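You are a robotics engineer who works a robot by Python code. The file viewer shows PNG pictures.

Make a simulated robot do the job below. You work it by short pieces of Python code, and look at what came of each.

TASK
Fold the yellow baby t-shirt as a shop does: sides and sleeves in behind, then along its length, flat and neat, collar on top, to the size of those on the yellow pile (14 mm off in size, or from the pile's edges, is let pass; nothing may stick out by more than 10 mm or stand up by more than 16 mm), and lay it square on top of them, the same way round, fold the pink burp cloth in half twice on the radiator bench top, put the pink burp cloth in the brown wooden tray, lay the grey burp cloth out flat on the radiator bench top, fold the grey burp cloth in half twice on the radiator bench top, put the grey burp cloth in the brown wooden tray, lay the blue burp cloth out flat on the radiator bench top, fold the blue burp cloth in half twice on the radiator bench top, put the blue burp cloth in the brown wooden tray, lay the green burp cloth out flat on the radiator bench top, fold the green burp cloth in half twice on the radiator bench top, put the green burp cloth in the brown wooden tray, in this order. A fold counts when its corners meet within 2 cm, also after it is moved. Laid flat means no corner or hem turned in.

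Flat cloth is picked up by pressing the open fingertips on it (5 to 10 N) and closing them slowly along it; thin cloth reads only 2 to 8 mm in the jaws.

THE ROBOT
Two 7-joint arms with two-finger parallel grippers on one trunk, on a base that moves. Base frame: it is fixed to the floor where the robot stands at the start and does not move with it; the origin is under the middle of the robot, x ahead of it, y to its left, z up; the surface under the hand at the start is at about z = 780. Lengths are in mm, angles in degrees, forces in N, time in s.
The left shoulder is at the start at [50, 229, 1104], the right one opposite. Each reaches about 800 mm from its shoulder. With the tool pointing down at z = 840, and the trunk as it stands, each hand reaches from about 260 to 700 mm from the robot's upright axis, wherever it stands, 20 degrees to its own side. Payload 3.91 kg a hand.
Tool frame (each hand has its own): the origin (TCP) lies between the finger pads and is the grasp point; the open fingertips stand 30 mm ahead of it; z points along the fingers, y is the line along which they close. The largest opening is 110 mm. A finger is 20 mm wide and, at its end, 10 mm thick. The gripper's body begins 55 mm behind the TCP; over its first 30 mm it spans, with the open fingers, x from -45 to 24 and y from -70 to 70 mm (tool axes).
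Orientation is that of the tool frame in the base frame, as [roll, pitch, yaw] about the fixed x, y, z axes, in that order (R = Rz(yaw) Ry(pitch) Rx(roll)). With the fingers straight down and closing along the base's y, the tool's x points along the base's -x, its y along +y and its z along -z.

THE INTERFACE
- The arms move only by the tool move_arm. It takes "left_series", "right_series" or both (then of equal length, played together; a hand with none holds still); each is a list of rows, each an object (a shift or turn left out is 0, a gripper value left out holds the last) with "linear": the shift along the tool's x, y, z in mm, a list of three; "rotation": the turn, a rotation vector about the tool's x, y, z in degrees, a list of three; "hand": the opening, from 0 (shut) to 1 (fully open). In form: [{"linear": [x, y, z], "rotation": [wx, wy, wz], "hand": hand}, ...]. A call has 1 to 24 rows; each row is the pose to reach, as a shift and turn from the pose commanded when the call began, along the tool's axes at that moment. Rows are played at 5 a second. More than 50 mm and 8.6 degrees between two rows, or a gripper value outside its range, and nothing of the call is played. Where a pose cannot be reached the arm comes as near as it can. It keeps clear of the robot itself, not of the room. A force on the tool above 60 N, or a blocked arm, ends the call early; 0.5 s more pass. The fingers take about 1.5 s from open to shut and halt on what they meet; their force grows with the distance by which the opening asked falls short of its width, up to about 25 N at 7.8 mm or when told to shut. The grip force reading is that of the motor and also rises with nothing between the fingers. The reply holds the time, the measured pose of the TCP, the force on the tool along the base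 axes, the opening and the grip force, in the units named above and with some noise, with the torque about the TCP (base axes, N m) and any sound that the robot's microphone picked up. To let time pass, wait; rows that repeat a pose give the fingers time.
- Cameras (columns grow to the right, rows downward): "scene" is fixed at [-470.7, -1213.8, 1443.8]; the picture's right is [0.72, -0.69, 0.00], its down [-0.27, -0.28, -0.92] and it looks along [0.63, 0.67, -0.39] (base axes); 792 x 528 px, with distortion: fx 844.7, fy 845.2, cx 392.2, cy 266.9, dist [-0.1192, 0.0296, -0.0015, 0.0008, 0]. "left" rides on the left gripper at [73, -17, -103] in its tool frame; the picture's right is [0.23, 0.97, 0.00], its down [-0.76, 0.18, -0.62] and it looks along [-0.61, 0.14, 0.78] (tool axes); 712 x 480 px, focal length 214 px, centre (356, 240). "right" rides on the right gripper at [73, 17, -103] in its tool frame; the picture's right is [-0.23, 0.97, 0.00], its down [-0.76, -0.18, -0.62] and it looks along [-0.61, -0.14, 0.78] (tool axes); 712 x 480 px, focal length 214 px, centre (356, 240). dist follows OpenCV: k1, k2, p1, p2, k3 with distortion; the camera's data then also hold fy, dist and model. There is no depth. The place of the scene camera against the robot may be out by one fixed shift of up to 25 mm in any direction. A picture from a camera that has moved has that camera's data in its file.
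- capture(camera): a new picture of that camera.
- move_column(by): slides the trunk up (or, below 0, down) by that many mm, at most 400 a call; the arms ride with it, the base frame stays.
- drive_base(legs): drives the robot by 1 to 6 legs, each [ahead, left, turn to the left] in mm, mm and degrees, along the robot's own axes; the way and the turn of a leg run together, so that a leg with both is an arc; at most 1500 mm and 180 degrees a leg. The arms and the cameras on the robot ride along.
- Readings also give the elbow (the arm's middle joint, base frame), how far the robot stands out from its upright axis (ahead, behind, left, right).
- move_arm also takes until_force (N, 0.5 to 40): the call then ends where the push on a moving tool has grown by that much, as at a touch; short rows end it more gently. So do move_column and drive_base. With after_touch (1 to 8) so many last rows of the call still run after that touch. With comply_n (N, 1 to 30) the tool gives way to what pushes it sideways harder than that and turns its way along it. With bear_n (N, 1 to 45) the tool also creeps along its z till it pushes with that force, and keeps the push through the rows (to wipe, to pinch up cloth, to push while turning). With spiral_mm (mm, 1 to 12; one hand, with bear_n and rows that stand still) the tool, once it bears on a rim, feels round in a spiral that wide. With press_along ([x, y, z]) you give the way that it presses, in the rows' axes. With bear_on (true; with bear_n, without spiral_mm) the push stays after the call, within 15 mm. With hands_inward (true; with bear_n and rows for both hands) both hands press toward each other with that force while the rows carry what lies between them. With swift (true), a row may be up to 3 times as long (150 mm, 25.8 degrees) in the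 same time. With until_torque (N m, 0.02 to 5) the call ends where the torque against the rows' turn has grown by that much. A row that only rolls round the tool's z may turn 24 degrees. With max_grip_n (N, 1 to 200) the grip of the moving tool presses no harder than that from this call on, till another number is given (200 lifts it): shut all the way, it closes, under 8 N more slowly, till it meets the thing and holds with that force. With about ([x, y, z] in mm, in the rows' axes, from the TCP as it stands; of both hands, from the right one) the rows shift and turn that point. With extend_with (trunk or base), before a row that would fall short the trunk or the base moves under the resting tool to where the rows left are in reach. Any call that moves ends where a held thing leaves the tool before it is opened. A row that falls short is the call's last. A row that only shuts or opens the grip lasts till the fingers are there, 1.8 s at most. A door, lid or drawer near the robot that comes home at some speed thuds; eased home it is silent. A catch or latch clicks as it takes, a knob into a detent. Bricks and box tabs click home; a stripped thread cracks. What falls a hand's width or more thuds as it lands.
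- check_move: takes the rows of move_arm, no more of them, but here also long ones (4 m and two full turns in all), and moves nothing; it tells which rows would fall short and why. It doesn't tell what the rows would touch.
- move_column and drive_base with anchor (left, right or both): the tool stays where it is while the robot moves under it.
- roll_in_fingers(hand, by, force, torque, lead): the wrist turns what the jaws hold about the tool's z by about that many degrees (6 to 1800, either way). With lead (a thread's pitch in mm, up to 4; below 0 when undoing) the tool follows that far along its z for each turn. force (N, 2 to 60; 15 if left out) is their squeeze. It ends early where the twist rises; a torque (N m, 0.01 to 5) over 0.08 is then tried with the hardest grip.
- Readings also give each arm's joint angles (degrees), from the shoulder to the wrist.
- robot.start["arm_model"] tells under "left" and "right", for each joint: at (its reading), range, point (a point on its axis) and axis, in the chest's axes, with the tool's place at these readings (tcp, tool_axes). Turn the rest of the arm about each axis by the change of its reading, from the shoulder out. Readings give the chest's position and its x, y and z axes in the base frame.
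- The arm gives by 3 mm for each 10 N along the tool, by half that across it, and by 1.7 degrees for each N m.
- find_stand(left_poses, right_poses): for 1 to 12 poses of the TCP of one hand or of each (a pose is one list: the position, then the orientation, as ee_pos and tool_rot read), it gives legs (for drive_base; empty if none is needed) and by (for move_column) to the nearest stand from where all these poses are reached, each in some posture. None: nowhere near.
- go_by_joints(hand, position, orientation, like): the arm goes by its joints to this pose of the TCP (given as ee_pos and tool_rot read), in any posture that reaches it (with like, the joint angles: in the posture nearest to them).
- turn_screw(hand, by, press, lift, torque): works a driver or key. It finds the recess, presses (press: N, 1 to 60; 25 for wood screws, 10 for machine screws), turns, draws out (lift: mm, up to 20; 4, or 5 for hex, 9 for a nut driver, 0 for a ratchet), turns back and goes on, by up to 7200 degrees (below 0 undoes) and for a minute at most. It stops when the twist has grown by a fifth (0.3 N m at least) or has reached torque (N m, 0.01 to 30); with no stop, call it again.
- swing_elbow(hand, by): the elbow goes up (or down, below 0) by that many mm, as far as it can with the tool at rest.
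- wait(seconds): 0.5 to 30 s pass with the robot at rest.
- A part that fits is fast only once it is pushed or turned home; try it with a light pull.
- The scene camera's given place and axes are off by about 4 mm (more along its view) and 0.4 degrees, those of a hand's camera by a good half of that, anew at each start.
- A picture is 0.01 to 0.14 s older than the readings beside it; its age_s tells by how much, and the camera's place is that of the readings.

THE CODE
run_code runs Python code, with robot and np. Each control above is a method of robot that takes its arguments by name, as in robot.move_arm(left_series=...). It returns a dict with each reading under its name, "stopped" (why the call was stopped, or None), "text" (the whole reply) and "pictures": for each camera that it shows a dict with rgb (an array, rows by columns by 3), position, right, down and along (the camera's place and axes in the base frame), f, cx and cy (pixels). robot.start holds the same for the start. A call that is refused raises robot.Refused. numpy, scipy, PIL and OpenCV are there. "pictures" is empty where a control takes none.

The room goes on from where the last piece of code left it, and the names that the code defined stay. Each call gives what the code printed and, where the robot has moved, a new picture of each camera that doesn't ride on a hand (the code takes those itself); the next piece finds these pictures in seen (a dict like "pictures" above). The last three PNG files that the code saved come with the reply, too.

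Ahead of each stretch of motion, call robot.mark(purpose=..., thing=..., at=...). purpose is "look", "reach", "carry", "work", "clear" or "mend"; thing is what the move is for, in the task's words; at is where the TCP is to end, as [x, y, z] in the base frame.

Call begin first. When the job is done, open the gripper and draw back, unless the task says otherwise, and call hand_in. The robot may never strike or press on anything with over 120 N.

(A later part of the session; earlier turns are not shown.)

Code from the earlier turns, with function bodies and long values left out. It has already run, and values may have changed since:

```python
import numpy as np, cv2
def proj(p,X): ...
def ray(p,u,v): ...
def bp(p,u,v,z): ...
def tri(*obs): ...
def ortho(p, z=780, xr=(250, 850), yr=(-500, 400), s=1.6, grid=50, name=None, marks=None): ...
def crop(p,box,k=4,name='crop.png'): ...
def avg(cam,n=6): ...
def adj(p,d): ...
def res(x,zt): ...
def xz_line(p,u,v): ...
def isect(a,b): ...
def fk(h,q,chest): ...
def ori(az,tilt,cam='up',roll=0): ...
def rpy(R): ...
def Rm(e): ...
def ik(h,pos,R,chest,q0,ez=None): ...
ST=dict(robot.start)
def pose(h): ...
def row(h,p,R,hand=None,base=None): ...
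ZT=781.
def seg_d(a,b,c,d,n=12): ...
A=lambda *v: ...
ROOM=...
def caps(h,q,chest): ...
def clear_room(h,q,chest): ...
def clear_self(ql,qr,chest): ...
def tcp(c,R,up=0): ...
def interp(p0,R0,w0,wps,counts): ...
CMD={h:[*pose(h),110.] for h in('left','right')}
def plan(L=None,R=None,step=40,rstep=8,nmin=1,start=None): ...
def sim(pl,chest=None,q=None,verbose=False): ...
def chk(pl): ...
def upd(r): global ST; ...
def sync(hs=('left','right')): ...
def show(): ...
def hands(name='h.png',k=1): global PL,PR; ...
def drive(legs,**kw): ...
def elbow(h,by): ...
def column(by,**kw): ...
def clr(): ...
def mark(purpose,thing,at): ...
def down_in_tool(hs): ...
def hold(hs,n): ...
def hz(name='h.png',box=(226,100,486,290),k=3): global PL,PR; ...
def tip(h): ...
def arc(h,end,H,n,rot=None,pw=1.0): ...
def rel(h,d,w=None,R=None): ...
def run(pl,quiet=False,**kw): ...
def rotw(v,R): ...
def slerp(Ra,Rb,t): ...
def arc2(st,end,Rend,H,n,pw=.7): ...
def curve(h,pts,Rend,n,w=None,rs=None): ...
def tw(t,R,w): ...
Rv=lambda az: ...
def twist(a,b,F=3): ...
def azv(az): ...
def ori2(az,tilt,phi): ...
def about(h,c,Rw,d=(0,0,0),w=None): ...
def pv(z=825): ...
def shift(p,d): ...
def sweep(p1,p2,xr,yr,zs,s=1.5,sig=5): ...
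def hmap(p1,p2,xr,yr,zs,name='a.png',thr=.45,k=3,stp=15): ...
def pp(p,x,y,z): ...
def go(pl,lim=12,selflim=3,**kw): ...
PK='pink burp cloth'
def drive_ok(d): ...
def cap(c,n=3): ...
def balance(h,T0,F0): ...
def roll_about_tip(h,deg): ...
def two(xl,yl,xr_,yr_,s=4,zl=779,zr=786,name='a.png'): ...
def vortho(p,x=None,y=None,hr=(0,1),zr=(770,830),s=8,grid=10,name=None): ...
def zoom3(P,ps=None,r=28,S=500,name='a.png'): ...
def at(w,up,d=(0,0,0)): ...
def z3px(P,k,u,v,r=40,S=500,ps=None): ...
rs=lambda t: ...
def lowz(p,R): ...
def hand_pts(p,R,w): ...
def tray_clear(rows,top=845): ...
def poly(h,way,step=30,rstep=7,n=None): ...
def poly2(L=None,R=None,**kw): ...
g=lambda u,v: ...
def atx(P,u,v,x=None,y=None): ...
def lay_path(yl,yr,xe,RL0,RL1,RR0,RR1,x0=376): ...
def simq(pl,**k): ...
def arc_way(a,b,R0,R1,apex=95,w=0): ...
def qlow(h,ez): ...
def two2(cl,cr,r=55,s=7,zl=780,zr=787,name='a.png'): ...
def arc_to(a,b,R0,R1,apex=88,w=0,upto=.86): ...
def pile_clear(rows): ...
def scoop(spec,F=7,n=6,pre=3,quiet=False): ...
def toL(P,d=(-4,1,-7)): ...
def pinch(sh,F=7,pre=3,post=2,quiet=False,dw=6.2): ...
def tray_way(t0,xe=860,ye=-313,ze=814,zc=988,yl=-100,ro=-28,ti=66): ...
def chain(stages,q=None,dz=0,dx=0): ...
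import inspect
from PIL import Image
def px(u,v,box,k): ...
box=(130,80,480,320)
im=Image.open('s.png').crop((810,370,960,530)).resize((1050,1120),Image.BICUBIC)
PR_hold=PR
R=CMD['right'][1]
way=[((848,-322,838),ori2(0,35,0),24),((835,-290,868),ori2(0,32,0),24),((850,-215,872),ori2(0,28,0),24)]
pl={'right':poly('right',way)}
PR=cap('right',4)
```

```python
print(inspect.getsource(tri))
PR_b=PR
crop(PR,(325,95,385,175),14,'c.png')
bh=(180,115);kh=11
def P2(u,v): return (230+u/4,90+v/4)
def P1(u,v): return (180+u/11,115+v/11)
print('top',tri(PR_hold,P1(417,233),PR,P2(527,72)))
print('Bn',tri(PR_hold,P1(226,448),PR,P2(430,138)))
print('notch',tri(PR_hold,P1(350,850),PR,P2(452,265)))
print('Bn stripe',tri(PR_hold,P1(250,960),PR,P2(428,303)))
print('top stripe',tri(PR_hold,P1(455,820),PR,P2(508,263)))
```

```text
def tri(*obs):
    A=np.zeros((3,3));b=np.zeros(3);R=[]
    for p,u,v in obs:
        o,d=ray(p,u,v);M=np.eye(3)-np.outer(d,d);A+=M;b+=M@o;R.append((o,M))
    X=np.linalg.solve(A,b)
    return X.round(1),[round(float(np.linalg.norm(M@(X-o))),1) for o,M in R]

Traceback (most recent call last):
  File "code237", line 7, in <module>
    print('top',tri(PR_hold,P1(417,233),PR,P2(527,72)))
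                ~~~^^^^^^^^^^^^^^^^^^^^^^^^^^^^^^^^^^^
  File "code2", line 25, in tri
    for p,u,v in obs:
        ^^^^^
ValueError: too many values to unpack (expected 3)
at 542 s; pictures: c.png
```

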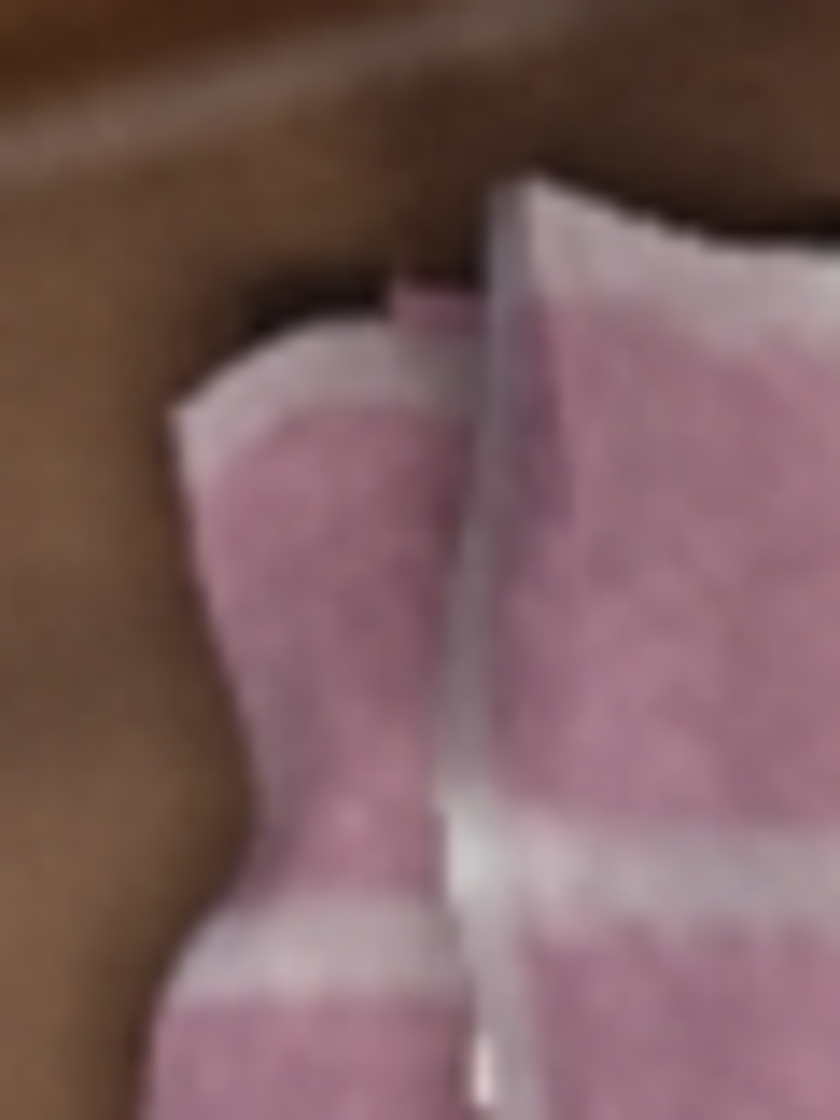

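```python
def T2(a,b): return tri((PR_hold,*P1(*a)),(PR_b,*P2(*b)))
print('top',T2((417,233),(527,72)))
print('Bn',T2((226,448),(430,138)))
print('notch',T2((350,850),(452,265)))
print('Bn stripe',T2((250,960),(428,303)))
print('top stripe',T2((455,820),(508,263)))
print('third',[bp(PR,325+397/14,95+280/14,z).round() for z in(792,798,805,812)])
print('top cross',tri((PR_hold,130+565/4,80+450/4),(PR,*P2(670,272))),tri((PR_hold,130+583/4,80+645/4),(PR,*P2(680,438))))
print('B mid',tri((PR_hold,130+286/4,80+668/4),(PR,*P2(422,457))))
```

```text
top (array([ 934.1, -232.6,  810.5]), [0.2, 0.2])
Bn (array([ 928.5, -206.7,  801.3]), [0.3, 0.3])
notch (array([ 899.7, -205.1,  795.6]), [0.7, 0.7])
Bn stripe (array([ 891.7, -197.7,  799.2]), [0.4, 0.4])
top stripe (array([ 896.7, -219.7,  802.3]), [0.3, 0.3])
third [array([ 937., -223.,  792.]), array([ 935., -223.,  798.]), array([ 932., -224.,  805.]), array([ 929., -224.,  812.])]
top cross (array([ 887.2, -258.3,  795.3]), [0.4, 0.4]) (array([ 846.8, -254. ,  796. ]), [0.4, 0.4])
B mid (array([ 854.6, -187.9,  799.8]), [0.3, 0.3])
at 542 s; pictures: none, as the robot has not moved
```

```python
print(ROOM)
for k in('RL0','RL1','RR0','RR1'):
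    if k in globals(): print(k,globals()[k].round(2).tolist())
ch=np.array(ST['chest position'])
for ti in(38,42,46,50):
  for dx in(0,18):
    R=ori2(0,ti,8);p=tcp((916,-238),R,15)
    q,e,pts=ik('right',p,R,ch+A(dx,0,0),np.array(ST['right_joint angles']))
    print(ti,dx,p.round(),round(e,1),q.round(),tray_clear([(p,R,26)]),clear_room('right',q,ch+A(dx,0,0)))
```

```text
{'bar': (array([ 586., -368., 1139.]), array([ 586.,  250., 1139.]), 9), 'lstrut': (array([ 586.,  250., 1130.]), array([ 955.,  246., 1025.]), 9), 'rstrut': (array([ 586., -367., 1130.]), array([ 955., -367., 1025.]), 9), 'bar2': (array([ 665., -368., 1265.]), array([ 665.,  250., 1265.]), 9), 'lup': (array([ 586.,  250., 1139.]), array([ 700.,  250., 1320.]), 9), 'rup': (array([ 586., -368., 1139.]), array([ 700., -368., 1320.]), 9), 'steril': (array([ 715., -535.,  800.]), array([ 715., -535.,  960.]), 95), 'towel': (array([ 835., -315., 1135.]), array([ 835.,    0., 1135.]), 30), 'towel2': (array([ 740.,   25., 1117.]), array([ 740.,  225., 1117.]), 32)}
RL0 [[0.74, -0.09, 0.67], [-0.03, -0.99, -0.1], [0.68, 0.06, -0.73]]
RL1 [[-0.04, -0.98, 0.18], [-0.82, -0.07, -0.56], [0.56, -0.17, -0.81]]
RR0 [[0.2, 0.97, 0.12], [0.68, -0.22, 0.69], [0.7, -0.05, -0.71]]
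RR1 [[-0.07, 0.98, 0.16], [0.82, -0.03, 0.57], [0.56, 0.17, -0.81]]
38 0 [ 904. -242.  824.] 28.4 [  83.   -2.  -65.    8. -115.   45.   11.] (np.float64(20.8), 0, [816.0, -317.0, 853.0]) (89, 'wrist', 'rstrut')
38 18 [ 904. -242.  824.] 12.1 [  83.   -2.  -68.    8. -112.   46.   11.] (np.float64(20.8), 0, [816.0, -317.0, 853.0]) (85, 'wrist', 'rstrut')
42 0 [ 902. -242.  823.] 18.6 [  82.   -2.  -66.    8. -115.   41.   12.] (np.float64(14.6), 0, [812.0, -316.0, 846.0]) (96, 'wrist', 'rstrut')
42 18 [ 902. -242.  823.] 2.2 [  82.   -2.  -69.    8. -112.   42.   12.] (np.float64(14.6), 0, [812.0, -316.0, 846.0]) (93, 'wrist', 'rstrut')
46 0 [ 900. -242.  822.] 9.5 [  81.   -2.  -66.    8. -117.   37.   13.] (np.float64(10.6), 0, [808.0, -275.0, 845.0]) (102, 'cam', 'rstrut')
46 18 [ 900. -242.  822.] 0.0 [  81.    7.  -85.   26. -110.   39.   29.] (np.float64(10.6), 0, [808.0, -275.0, 845.0]) (101, 'cam', 'rstrut')
50 0 [ 898. -242.  821.] 1.2 [  81.   -2.  -75.    8. -111.   32.   15.] (np.float64(7.1), 0, [804.0, -225.0, 844.0]) (105, 'cam', 'rstrut')
50 18 [ 898. -242.  821.] 0.0 [  80.   11.  -86.   34. -119.   36.   39.] (np.float64(7.1), 0, [804.0, -225.0, 844.0]) (105, 'cam', 'rstrut')
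at 542 s; pictures: none, as the robot has not moved
```

```python
R=ori2(0,45,10);p=tcp((917,-235),R,45)
mark('mend',PK,p)
drive([[18,0,0]])
way=[((895,-228,850),ori2(0,40,7),28),(p+30*R[:,2],R,28)]
pl={'right':poly('right',way)};print(tray_clear(pl['right']));go(pl)
PR=cap('right',4);crop(PR,(300,130,420,260),8,'c.png');ortho(PR,803,(870,960),(-280,-180),10,10,'o.png')
```

```text
t 543.4 stopped None base [117.6, -92.7, -0.2] chest [117.1, -89.4, 1030.1]
  left [666.4, 97.0, 881.1] [179.3, -42.1, -54.5] F [0.1, -0.4, -0.3] w 21.8 g 0.1 elb [356.0, 383.9, 1000.1] q [80, 56, -78, 98, -84, 54, -17] err [0. 0. 0.]
  right [854.1, -214.6, 897.8] [179.9, -28.3, 0.1] F [0.5, -0.7, -0.2] w 23.5 g 0.0 elb [476.9, -302.1, 1045.1] q [92, 1, -85, 22, -105, 68, 22] err [0. 0. 0.]
(np.float64(26.3), 3, [810.0, -314.0, 868.0])
{'right': (37, 'wrist', 'towel'), 'self': (249, 'fing', 'body')}
  reply: ['stops so far: 1']
t 544.7 stopped None base [117.6, -92.7, -0.2] chest [116.8, -89.5, 1030.1]
  left [666.1, 96.9, 881.5] [179.4, -42.1, -54.5] F [-0.1, -0.1, 0.2] w 21.8 g 0.0 elb [356.0, 383.9, 1000.1] q [80, 56, -78, 98, -84, 54, -17] err [-0.3 -0.1  0.4]
  right [901.5, -239.5, 852.4] [-166.3, -44.1, -9.7] F [0.3, -0.8, 0.4] w 26.5 g 0.0 elb [476.2, -334.1, 1001.0] q [84, 7, -82, 24, -107, 42, 26] err [ 0.1  0.2 -0.1]
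[(53, 'wrist', 'lstrut'), (79, 'cam', 'rstrut')] (275, 'fing', 'body')
at 545 s; pictures: scene, c.png, o.png
```

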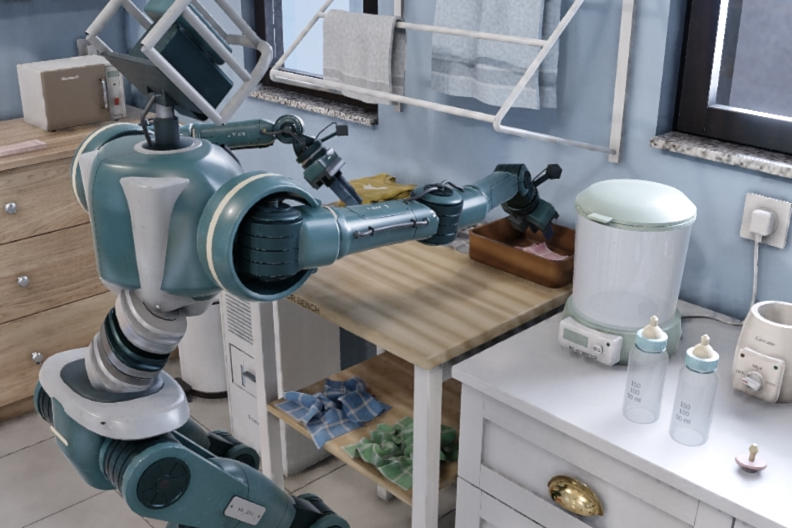

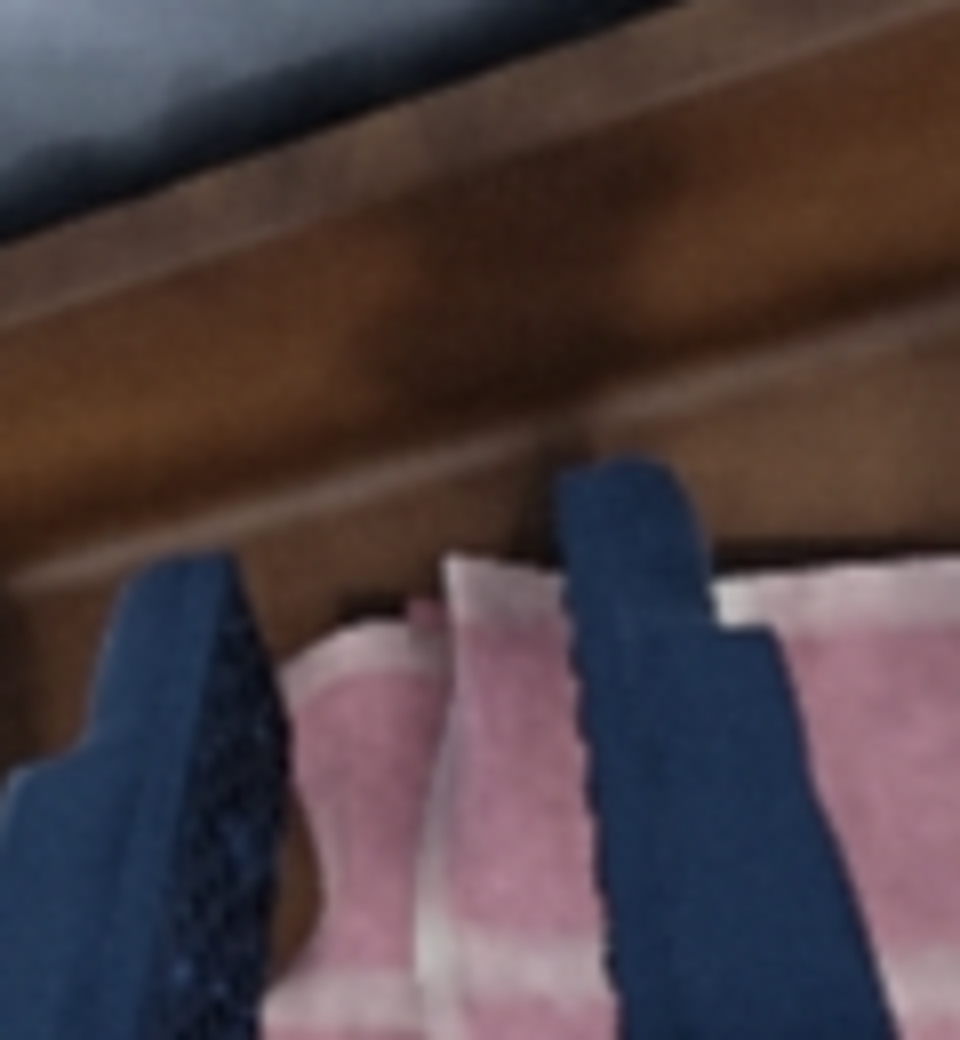

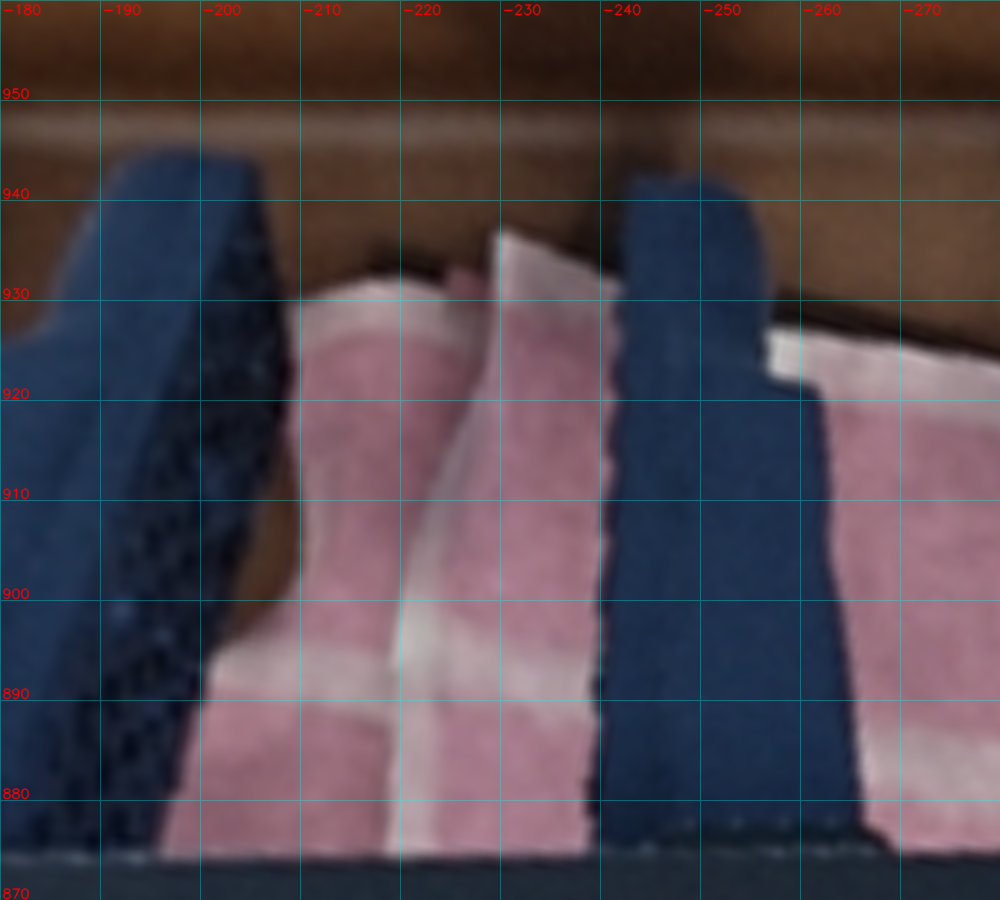

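```python
R=CMD['right'][1];p=tcp((920,-235),R,12)
mark('mend',PK,p)
p0=CMD['right'][0].copy()
pl={'right':[(p0+(p-p0)*f,R,28) for f in(.3,.55,.7,.8,.9,1)]};print(tray_clear(pl['right']))
run(pl,until_force=1.5)
print('lowest z',round(pose('right')[0][2]-tcp((0,0),R)[2]+ZT,1))
PR=cap('right',4);crop(PR,(300,130,420,260),8,'c.png')
```

```text
(np.float64(14.6), 2, [812.0, -314.0, 845.0])
  reply: ['stops so far: 1', "stopped in row 6 (right hand): the force on the tool changed by as much as was asked; the commanded pose now lies on the row's line, as far along as the tool got"]
t 546.8 stopped stopped in row 6 (right hand): the force on the tool changed by as much as was asked; the commanded pose now lies on the row's line, as far along as the tool got base [117.6, -92.7, -0.2] chest [116.7, -89.4, 1030.1]
  left [666.1, 97.0, 881.4] [179.4, -42.1, -54.5] F [0.0, -0.3, 0.2] w 21.8 g 0.1 elb [356.0, 383.9, 1000.1] q [80, 56, -78, 98, -84, 54, -17] err [-0.3  0.   0.3]
  right [904.4, -239.7, 824.5] [-166.4, -44.1, -9.6] F [-0.2, -0.9, 1.2] w 26.5 g 0.1 elb [475.0, -308.0, 990.1] q [82, 2, -80, 14, -105, 39, 18] err [0. 0. 0.]
[(53, 'wrist', 'lstrut'), (98, 'cam', 'rstrut')] (274, 'fing', 'body')
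lowest z 798.0
at 547 s; pictures: scene, c.png
```

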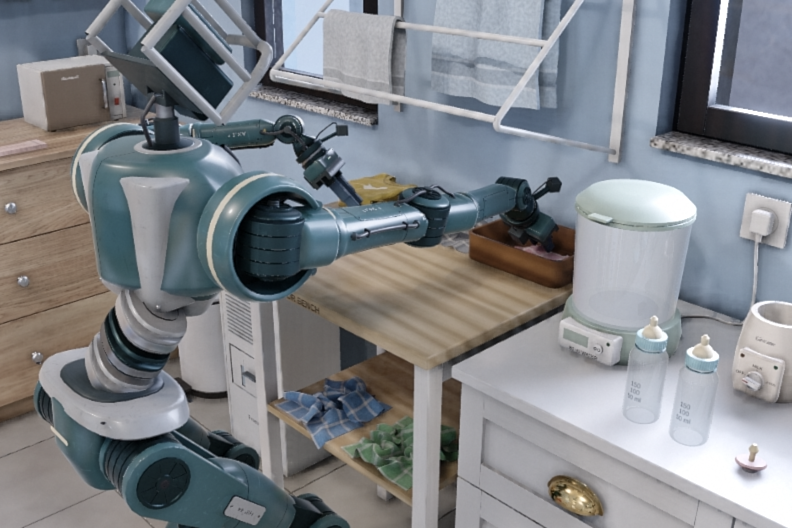

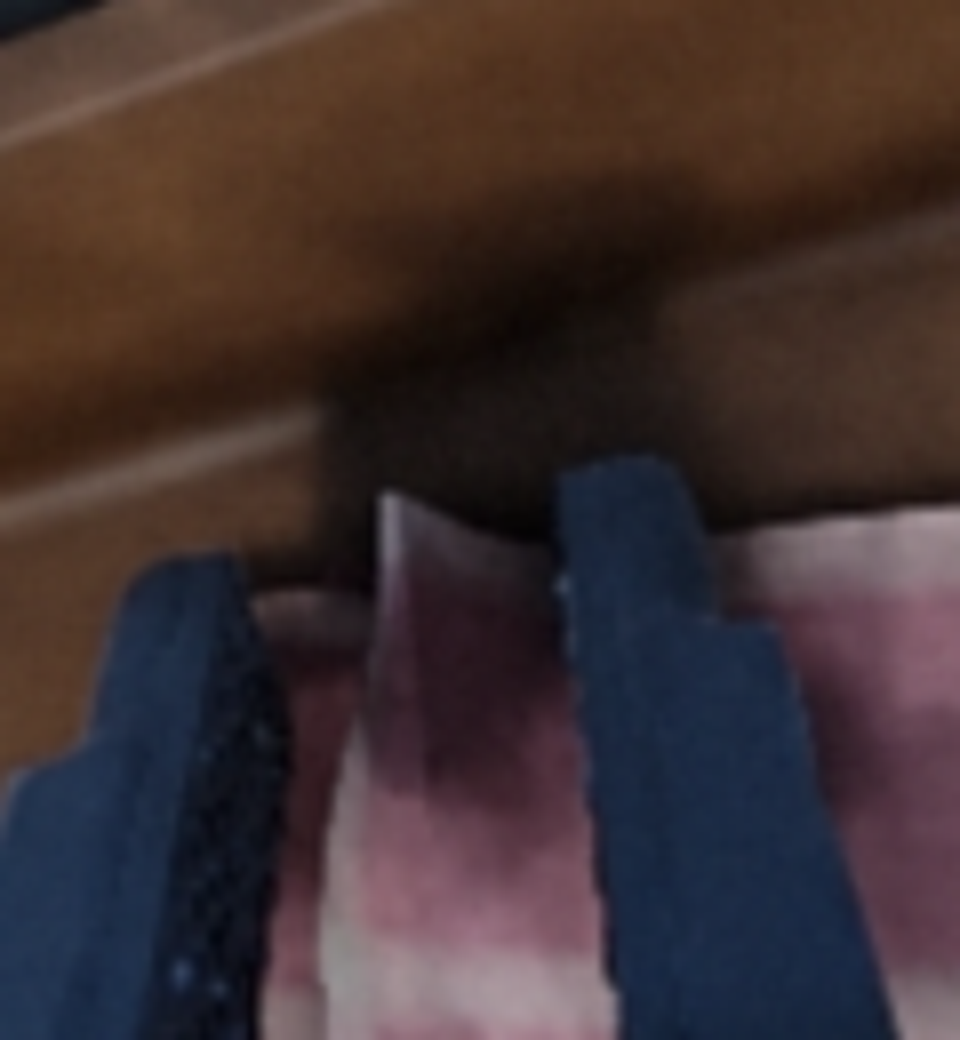

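```python
p,R,w=CMD['right'];p=p.copy();d=-4*R[:,1]*np.sign(R[1,1])+A(0,0,-.5);print(d)
rows=[(p+d*i/4,R,28*(1-i/4)) for i in range(1,5)]+[(p+d,R,0)]*4
run({'right':rows})
pl={'right':poly('right',[(tip('right')+A(-14,-10,38),ori2(0,45,5),0)],step=15)};go(pl)
PR=cap('right',4);crop(PR,(270,120,470,290),6,'c.png')
```

```text
[-2.98359425e-03 -3.94255787e+00 -1.17544694e+00]
  reply: ['stops so far: 1']
t 548.9 stopped None base [117.6, -92.7, -0.2] chest [116.8, -89.3, 1030.1]
  left [666.2, 97.0, 881.4] [179.4, -42.1, -54.5] F [0.0, -0.2, 0.0] w 21.8 g 0.1 elb [356.0, 383.9, 1000.1] q [80, 56, -78, 98, -84, 54, -17] err [-0.2  0.   0.3]
  right [903.8, -243.8, 823.1] [-166.4, -44.1, -9.7] F [0.1, -0.6, 0.9] w 2.2 g 25.1 elb [475.0, -316.0, 988.1] q [82, 3, -81, 17, -105, 39, 20] err [-0.6 -0.2 -0.2]
[(52, 'wrist', 'lstrut'), (96, 'cam', 'rstrut')] (277, 'fing', 'body')
{'right': (69, 'fore', 'rstrut'), 'self': (277, 'fing', 'body')}
  reply: ['stops so far: 1']
t 550.0 stopped None base [117.6, -92.7, -0.2] chest [116.9, -89.4, 1030.1]
  left [666.2, 97.0, 881.3] [179.4, -42.1, -54.5] F [-0.1, -0.3, -0.2] w 21.8 g 0.1 elb [356.0, 383.9, 1000.1] q [80, 56, -78, 98, -84, 54, -17] err [-0.2  0.   0.2]
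  right [889.6, -252.7, 861.4] [-172.8, -44.7, -5.0] F [0.2, -0.6, 0.1] w 2.2 g 24.8 elb [473.1, -367.1, 1008.0] q [86, 13, -87, 36, -113, 46, 34] err [-0.8 -0.8 -0.1]
[(53, 'wrist', 'lstrut'), (68, 'fore', 'rstrut')] (279, 'fing', 'body')
at 550 s; pictures: scene, c.png
```

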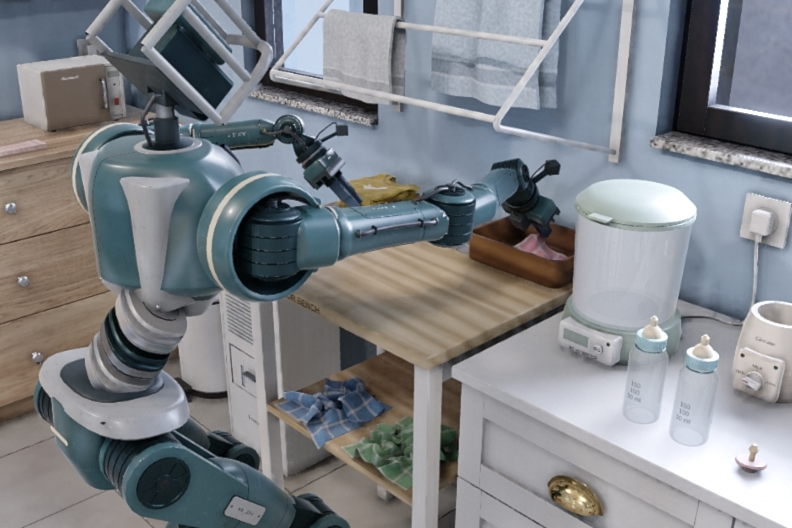

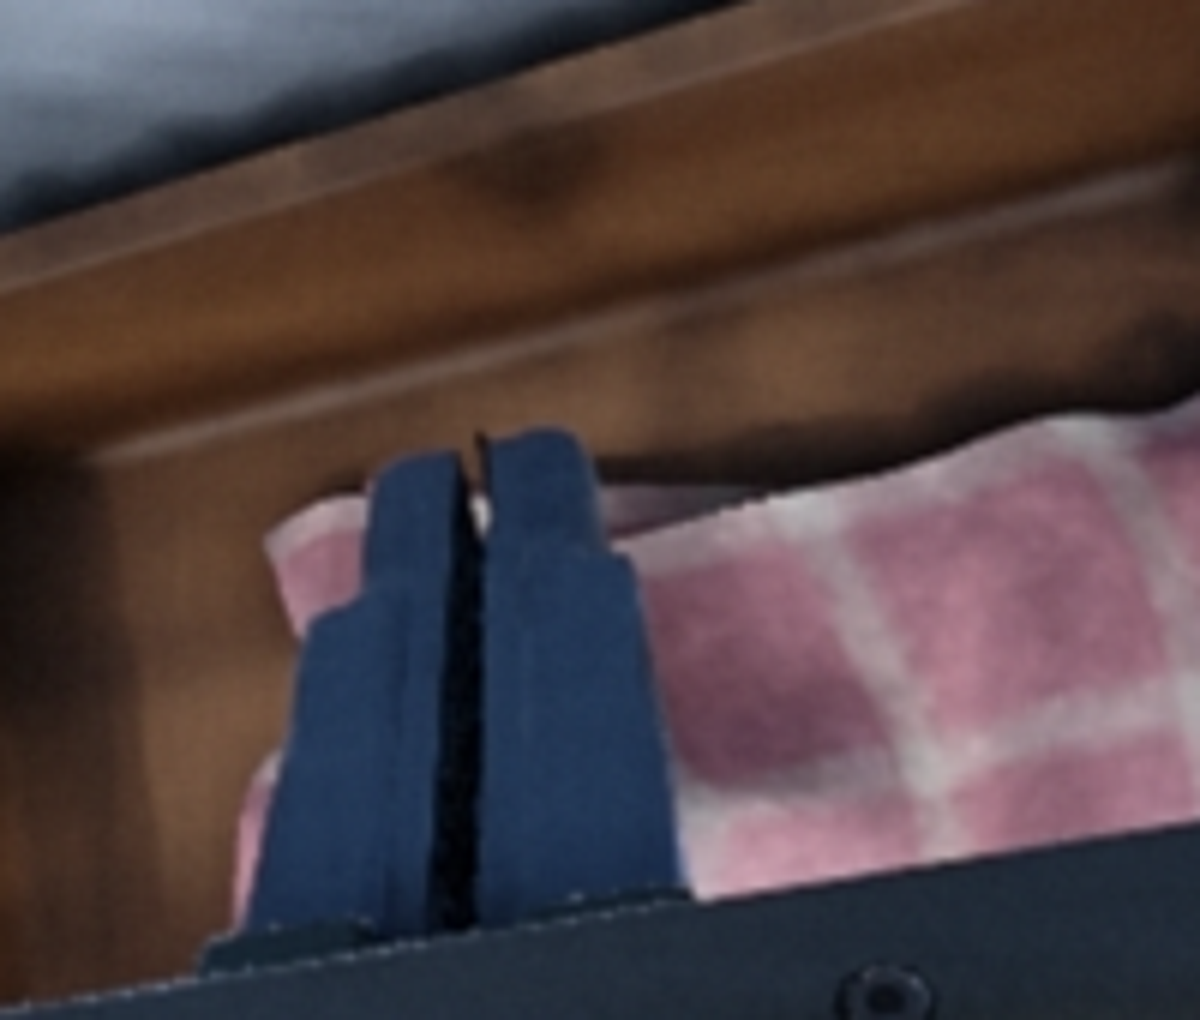

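```python
wa=[((850,-250,895),ori2(0,50,0),0),((770,-235,925),ori2(2,56,0),0),((640,-160,935),ori2(8,58,0),0)]
pl={'right':poly('right',wa)};print(tray_clear(pl['right']));q=sim(pl,verbose=True);chk(pl)
# after drive (-90,+30) and column +110
for az,ti,tz in[(10,45,1195),(20,55,1195),(25,65,1195)]:
    ch=A(27,-60,1140);R=ori(az,ti);p=A(462,-90,tz)-30*R[:,2]
    qq=q['right'].copy()
    P0=pl['right'][-1][0]+A(-90,30,110);R0=pl['right'][-1][1];worst=(999,)
    for f in np.linspace(0,1,10):
        qq,e,pts=ik('right',P0+(p-P0)*A(min(1,f*1.6),f,f),slerp(R0,R,f),ch,qq);worst=min(worst,clear_room('right',qq,ch))
    print(az,ti,round(e,1),qq.round(),pts[3].round(),worst)
print({k:v['range'] if isinstance(v,dict) and 'range' in v else '' for k,v in enumerate(robot.start['arm_model']['right']['joints'])} if 'joints' in robot.start['arm_model']['right'] else robot.start['arm_model']['right'].keys())
```

```text
(np.float64(39.4), 0, [799.0, -321.0, 884.0])
0 right [  88.   19.  -89.   51. -120.   49.   44.] [ 466. -401. 1019.] (55, 'fore', 'rstrut', 0)
4 right [  92.   36.  -90.   92. -136.   63.   67.] [ 430. -484. 1041.] (35, 'fore', 'bar', 4)
8 right [  93.   40.  -90.  117. -142.   75.   79.] [ 417. -503. 1045.] (44, 'cam', 'bar', 8)
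10 right [  94.   36.  -89.  125. -144.   82.   85.] [ 428. -485. 1047.] (39, 'cam', 'bar', 10)
sim 11 rows {'right': (32, 'wrist', 'bar', 5), 'righterr': 0, 'self': (186, 'body', 'body', 10)}
check: every row is in reach
10 45 0.0 [ 113.   25.  -70.  116. -103.  101.   79.] [ 341. -402. 1259.] (62, 'fing', 'bar')
20 55 0.0 [ 111.   33.  -70.  126. -111.   90.   74.] [ 328. -440. 1243.] (62, 'fing', 'bar')
25 65 0.0 [ 108.   38.  -72.  134. -122.   81.   75.] [ 317. -466. 1226.] (63, 'fing', 'bar')
dict_keys(['at', 'range', 'point', 'axis', 'slides', 'tcp', 'tool_axes'])
at 550 s; pictures: scene
```

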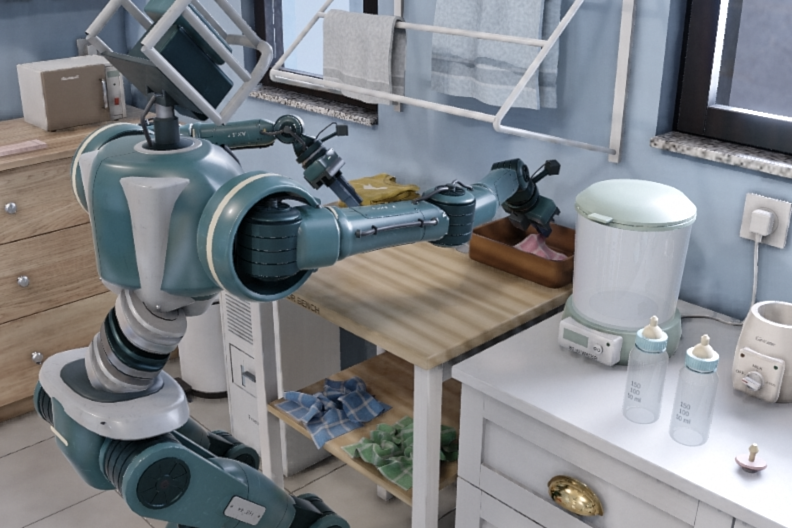

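```python
print(robot.start['arm_model']['right']['range'],robot.start['arm_model']['left']['range'])
mark('mend',PK,pl['right'][-1][0])
go(pl)
mark('mend',PK,pl['right'][-1][0]+A(-90,30,0))
drive([[-90,30,0]]);clr()
hands()
```

```text
[[-66.0, 170.0], [-23.0, 147.0], [-147.0, 147.0], [2.0, 144.0], [-164.0, 164.0], [-115.0, 115.0], [-172.0, 172.0]] [[-66.0, 170.0], [-23.0, 147.0], [-147.0, 147.0], [2.0, 144.0], [-164.0, 164.0], [-115.0, 115.0], [-172.0, 172.0]]
{'right': (32, 'wrist', 'bar'), 'self': (186, 'body', 'body')}
  reply: ['stops so far: 1']
t 552.7 stopped None base [117.6, -92.7, -0.2] chest [116.9, -89.3, 1029.6]
  left [666.2, 97.0, 881.3] [179.4, -42.1, -54.5] F [-0.2, -0.2, 0.0] w 21.8 g 0.1 elb [356.0, 383.8, 999.0] q [80, 56, -78, 98, -84, 54, -17] err [-0.2  0.   0.2]
  right [614.0, -164.3, 949.8] [-179.7, -58.0, 7.7] F [0.0, -1.0, 0.4] w 2.2 g 24.9 elb [426.9, -486.0, 1053.2] q [95, 36, -91, 125, -143, 82, 86] err [-0.8 -0.8 -1.1]
[(53, 'wrist', 'lstrut'), (40, 'cam', 'bar')] (187, 'body', 'body')
t 554.1 stopped None base [30.3, -59.6, -0.2] chest [28.3, -58.7, 1029.5]
  left [577.1, 128.7, 881.6] [179.4, -42.2, -54.4] F [-0.1, -0.3, 0.3] w 21.8 g 0.0 elb [265.9, 414.9, 998.8] q [80, 56, -78, 98, -84, 54, -17] err [0. 0. 0.]
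  right [525.4, -133.0, 950.7] [-179.7, -58.1, 7.8] F [-0.1, -1.0, 0.4] w 2.2 g 25.1 elb [339.0, -454.9, 1054.0] q [96, 36, -91, 125, -143, 82, 86] err [0. 0. 0.]
[(77, 'wrist', 'lstrut'), (93, 'cam', 'bar')] (188, 'body', 'body')
at 554 s; pictures: scene, h.png
```

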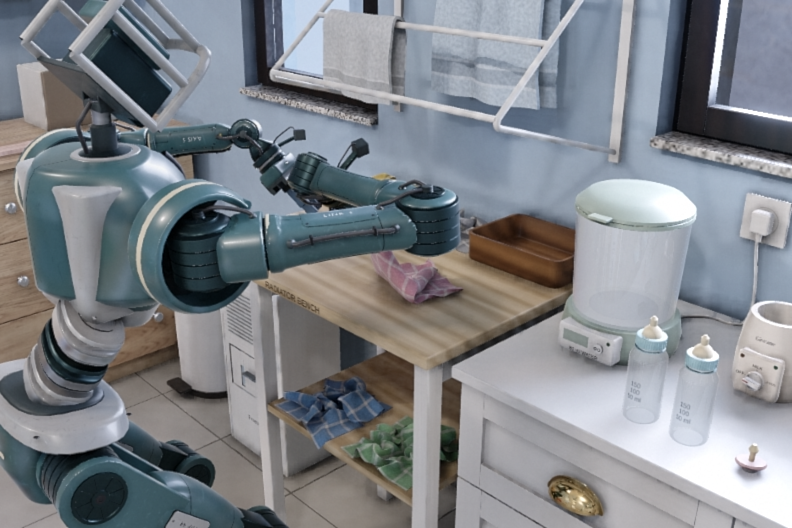

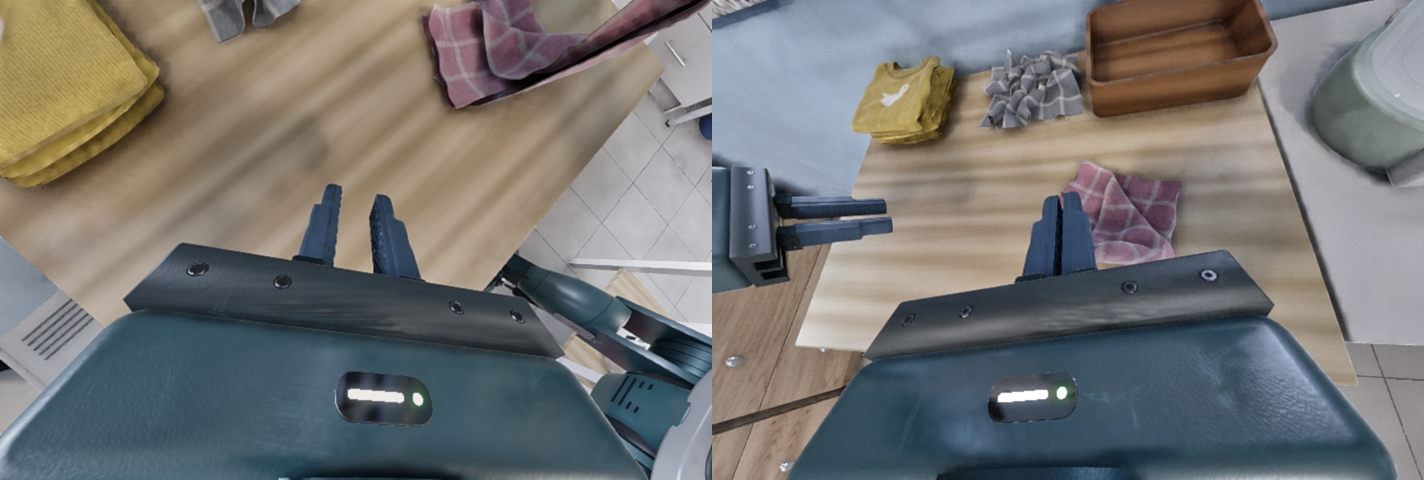

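```python
Rh=ori(18,58)
wr=[((505,-118,1010),ori(12,58),0),((470,-105,1110),Rh,0),((462,-100,1200),Rh,0)]
wl=[((530,120,885),ori(-75,55),34),((462,95,905),ori(-95,72),46)]
pl=poly2(L=wl,R=wr);sim(pl,verbose=True);chk(pl)
```

```text
0 left [ 78.  58. -75.  99. -78.  53. -25.] [254. 424. 996.] (81, 'wrist', 'lstrut', 0)
0 right [  98.   37.  -89.  128. -139.   83.   85.] [ 336. -456. 1067.] (97, 'cam', 'bar', 0)
4 left [ 69.  64. -67. 100. -56.  57. -54.] [221. 442. 983.] (97, 'cam', 'bar', 4)
4 right [ 110.   36.  -77.  129. -119.   88.   79.] [ 323. -454. 1123.] (102, 'fing', 'bar', 4)
8 left [ 61.  65. -61.  99. -37.  65. -74.] [212. 443. 965.] (116, 'cam', 'bar', 8)
8 right [ 121.   32.  -67.  116. -103.   92.   68.] [ 309. -437. 1175.] (105, 'fing', 'bar', 8)
9 left [ 59.  64. -60.  99. -34.  67. -78.] [213. 441. 959.] (123, 'cam', 'bar', 9)
9 right [ 123.   30.  -66.  111. -101.   93.   65.] [ 305. -429. 1189.] (117, 'fing', 'bar', 9)
sim 10 rows {'left': (81, 'wrist', 'lstrut', 0), 'lefterr': 0, 'right': (95, 'fing', 'bar', 6), 'righterr': 0, 'self': (205, 'body', 'body', 0)}
check: every row is in reach
at 554 s; pictures: scene
```

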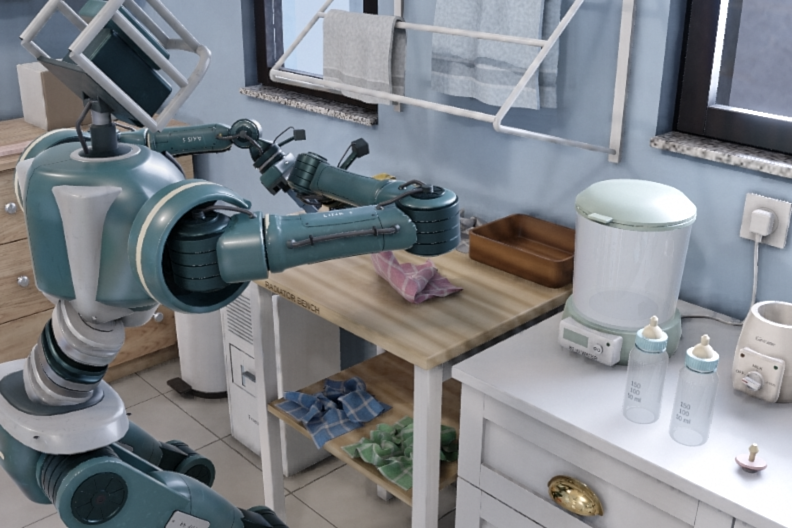

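```python
mark('mend',PK,pl['right'][-1][0]);go(pl)
PS=cap('scene',4);crop(PS,(250,60,450,330),4,'c.png');hands()
```

```text
{'left': (81, 'wrist', 'lstrut'), 'right': (95, 'fing', 'bar'), 'self': (205, 'body', 'body')}
  reply: ['stops so far: 1']
t 557.4 stopped None base [29.9, -59.5, -0.2] chest [28.2, -58.6, 1029.8]
  left [464.6, 123.3, 914.4] [179.8, -71.9, -94.6] F [0.4, -0.7, -0.2] w 45.8 g 0.1 elb [213.0, 441.0, 959.0] q [59, 64, -60, 99, -34, 66, -78] err [ 0.1 -0.1  0.1]
  right [439.4, -107.9, 1215.8] [-179.7, -57.8, 17.5] F [-0.3, -1.1, 0.1] w 2.2 g 24.8 elb [306.9, -427.1, 1188.3] q [123, 30, -65, 111, -101, 94, 65] err [ 1.6 -0.  -0.1]
[(122, 'cam', 'bar'), (116, 'fing', 'bar')] (308, 'cam', 'fing')
at 559 s; pictures: scene, c.png, h.png
```

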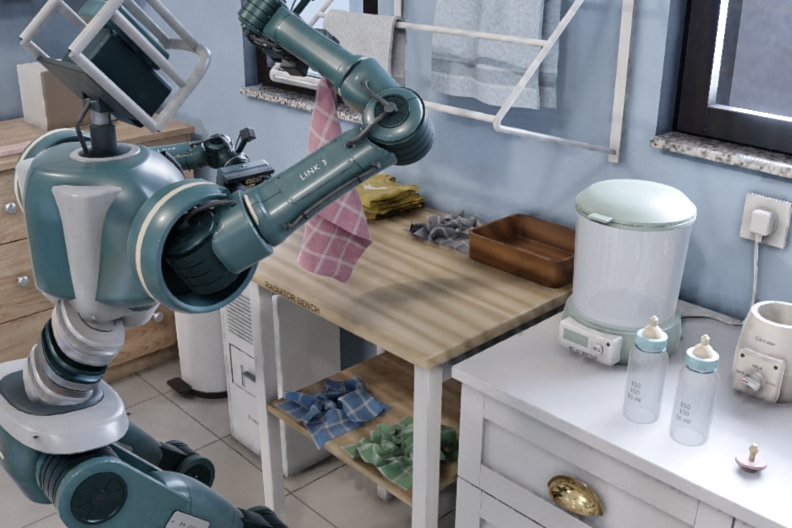

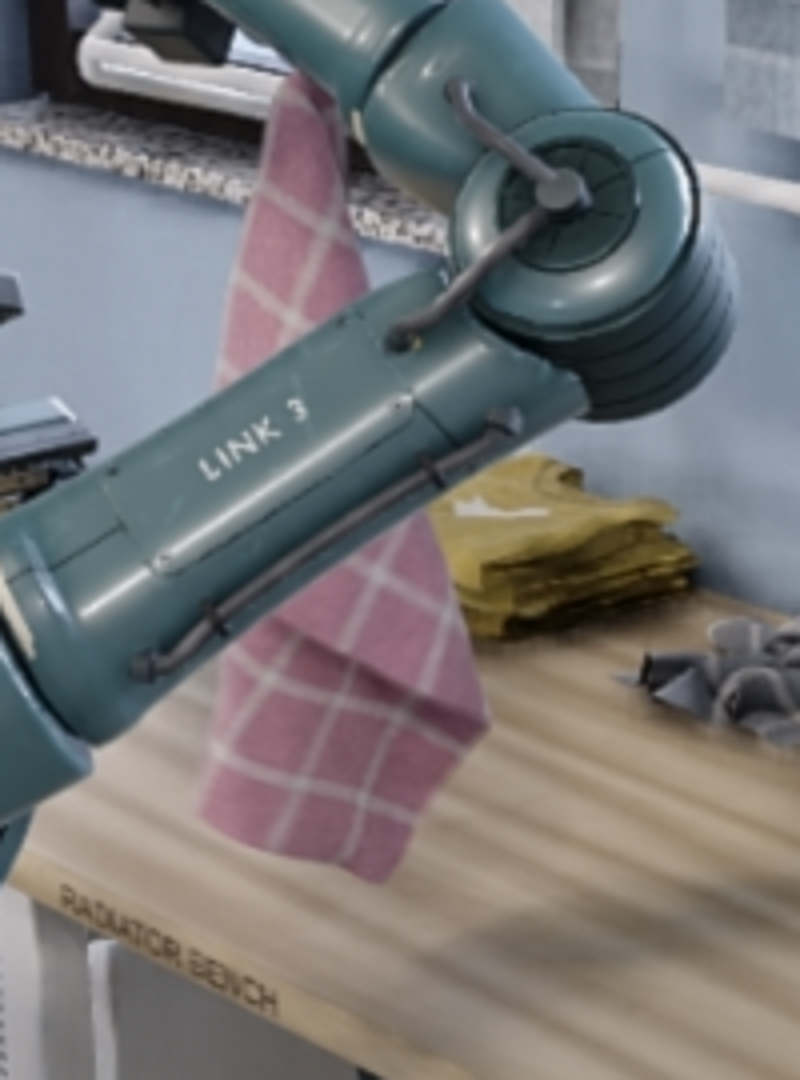

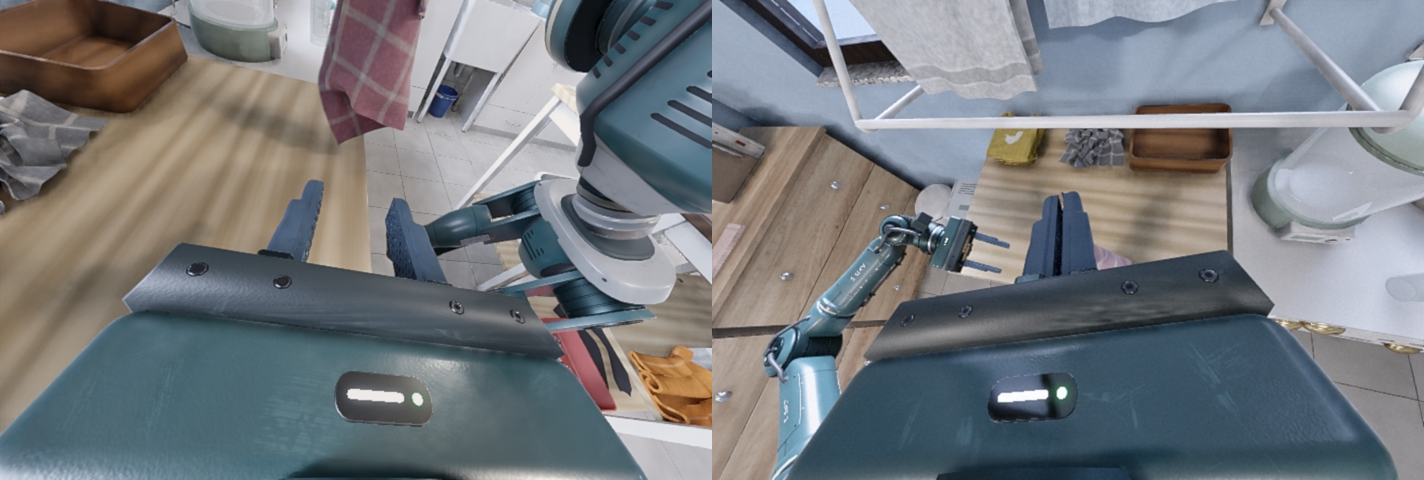

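```python
PL=cap('left',5);crop(PL,(290,0,460,160),7,'c.png');crop(PS,(285,180,385,295),10,'c2.png')
```

```text
at 561 s; pictures: c.png, c2.png
```

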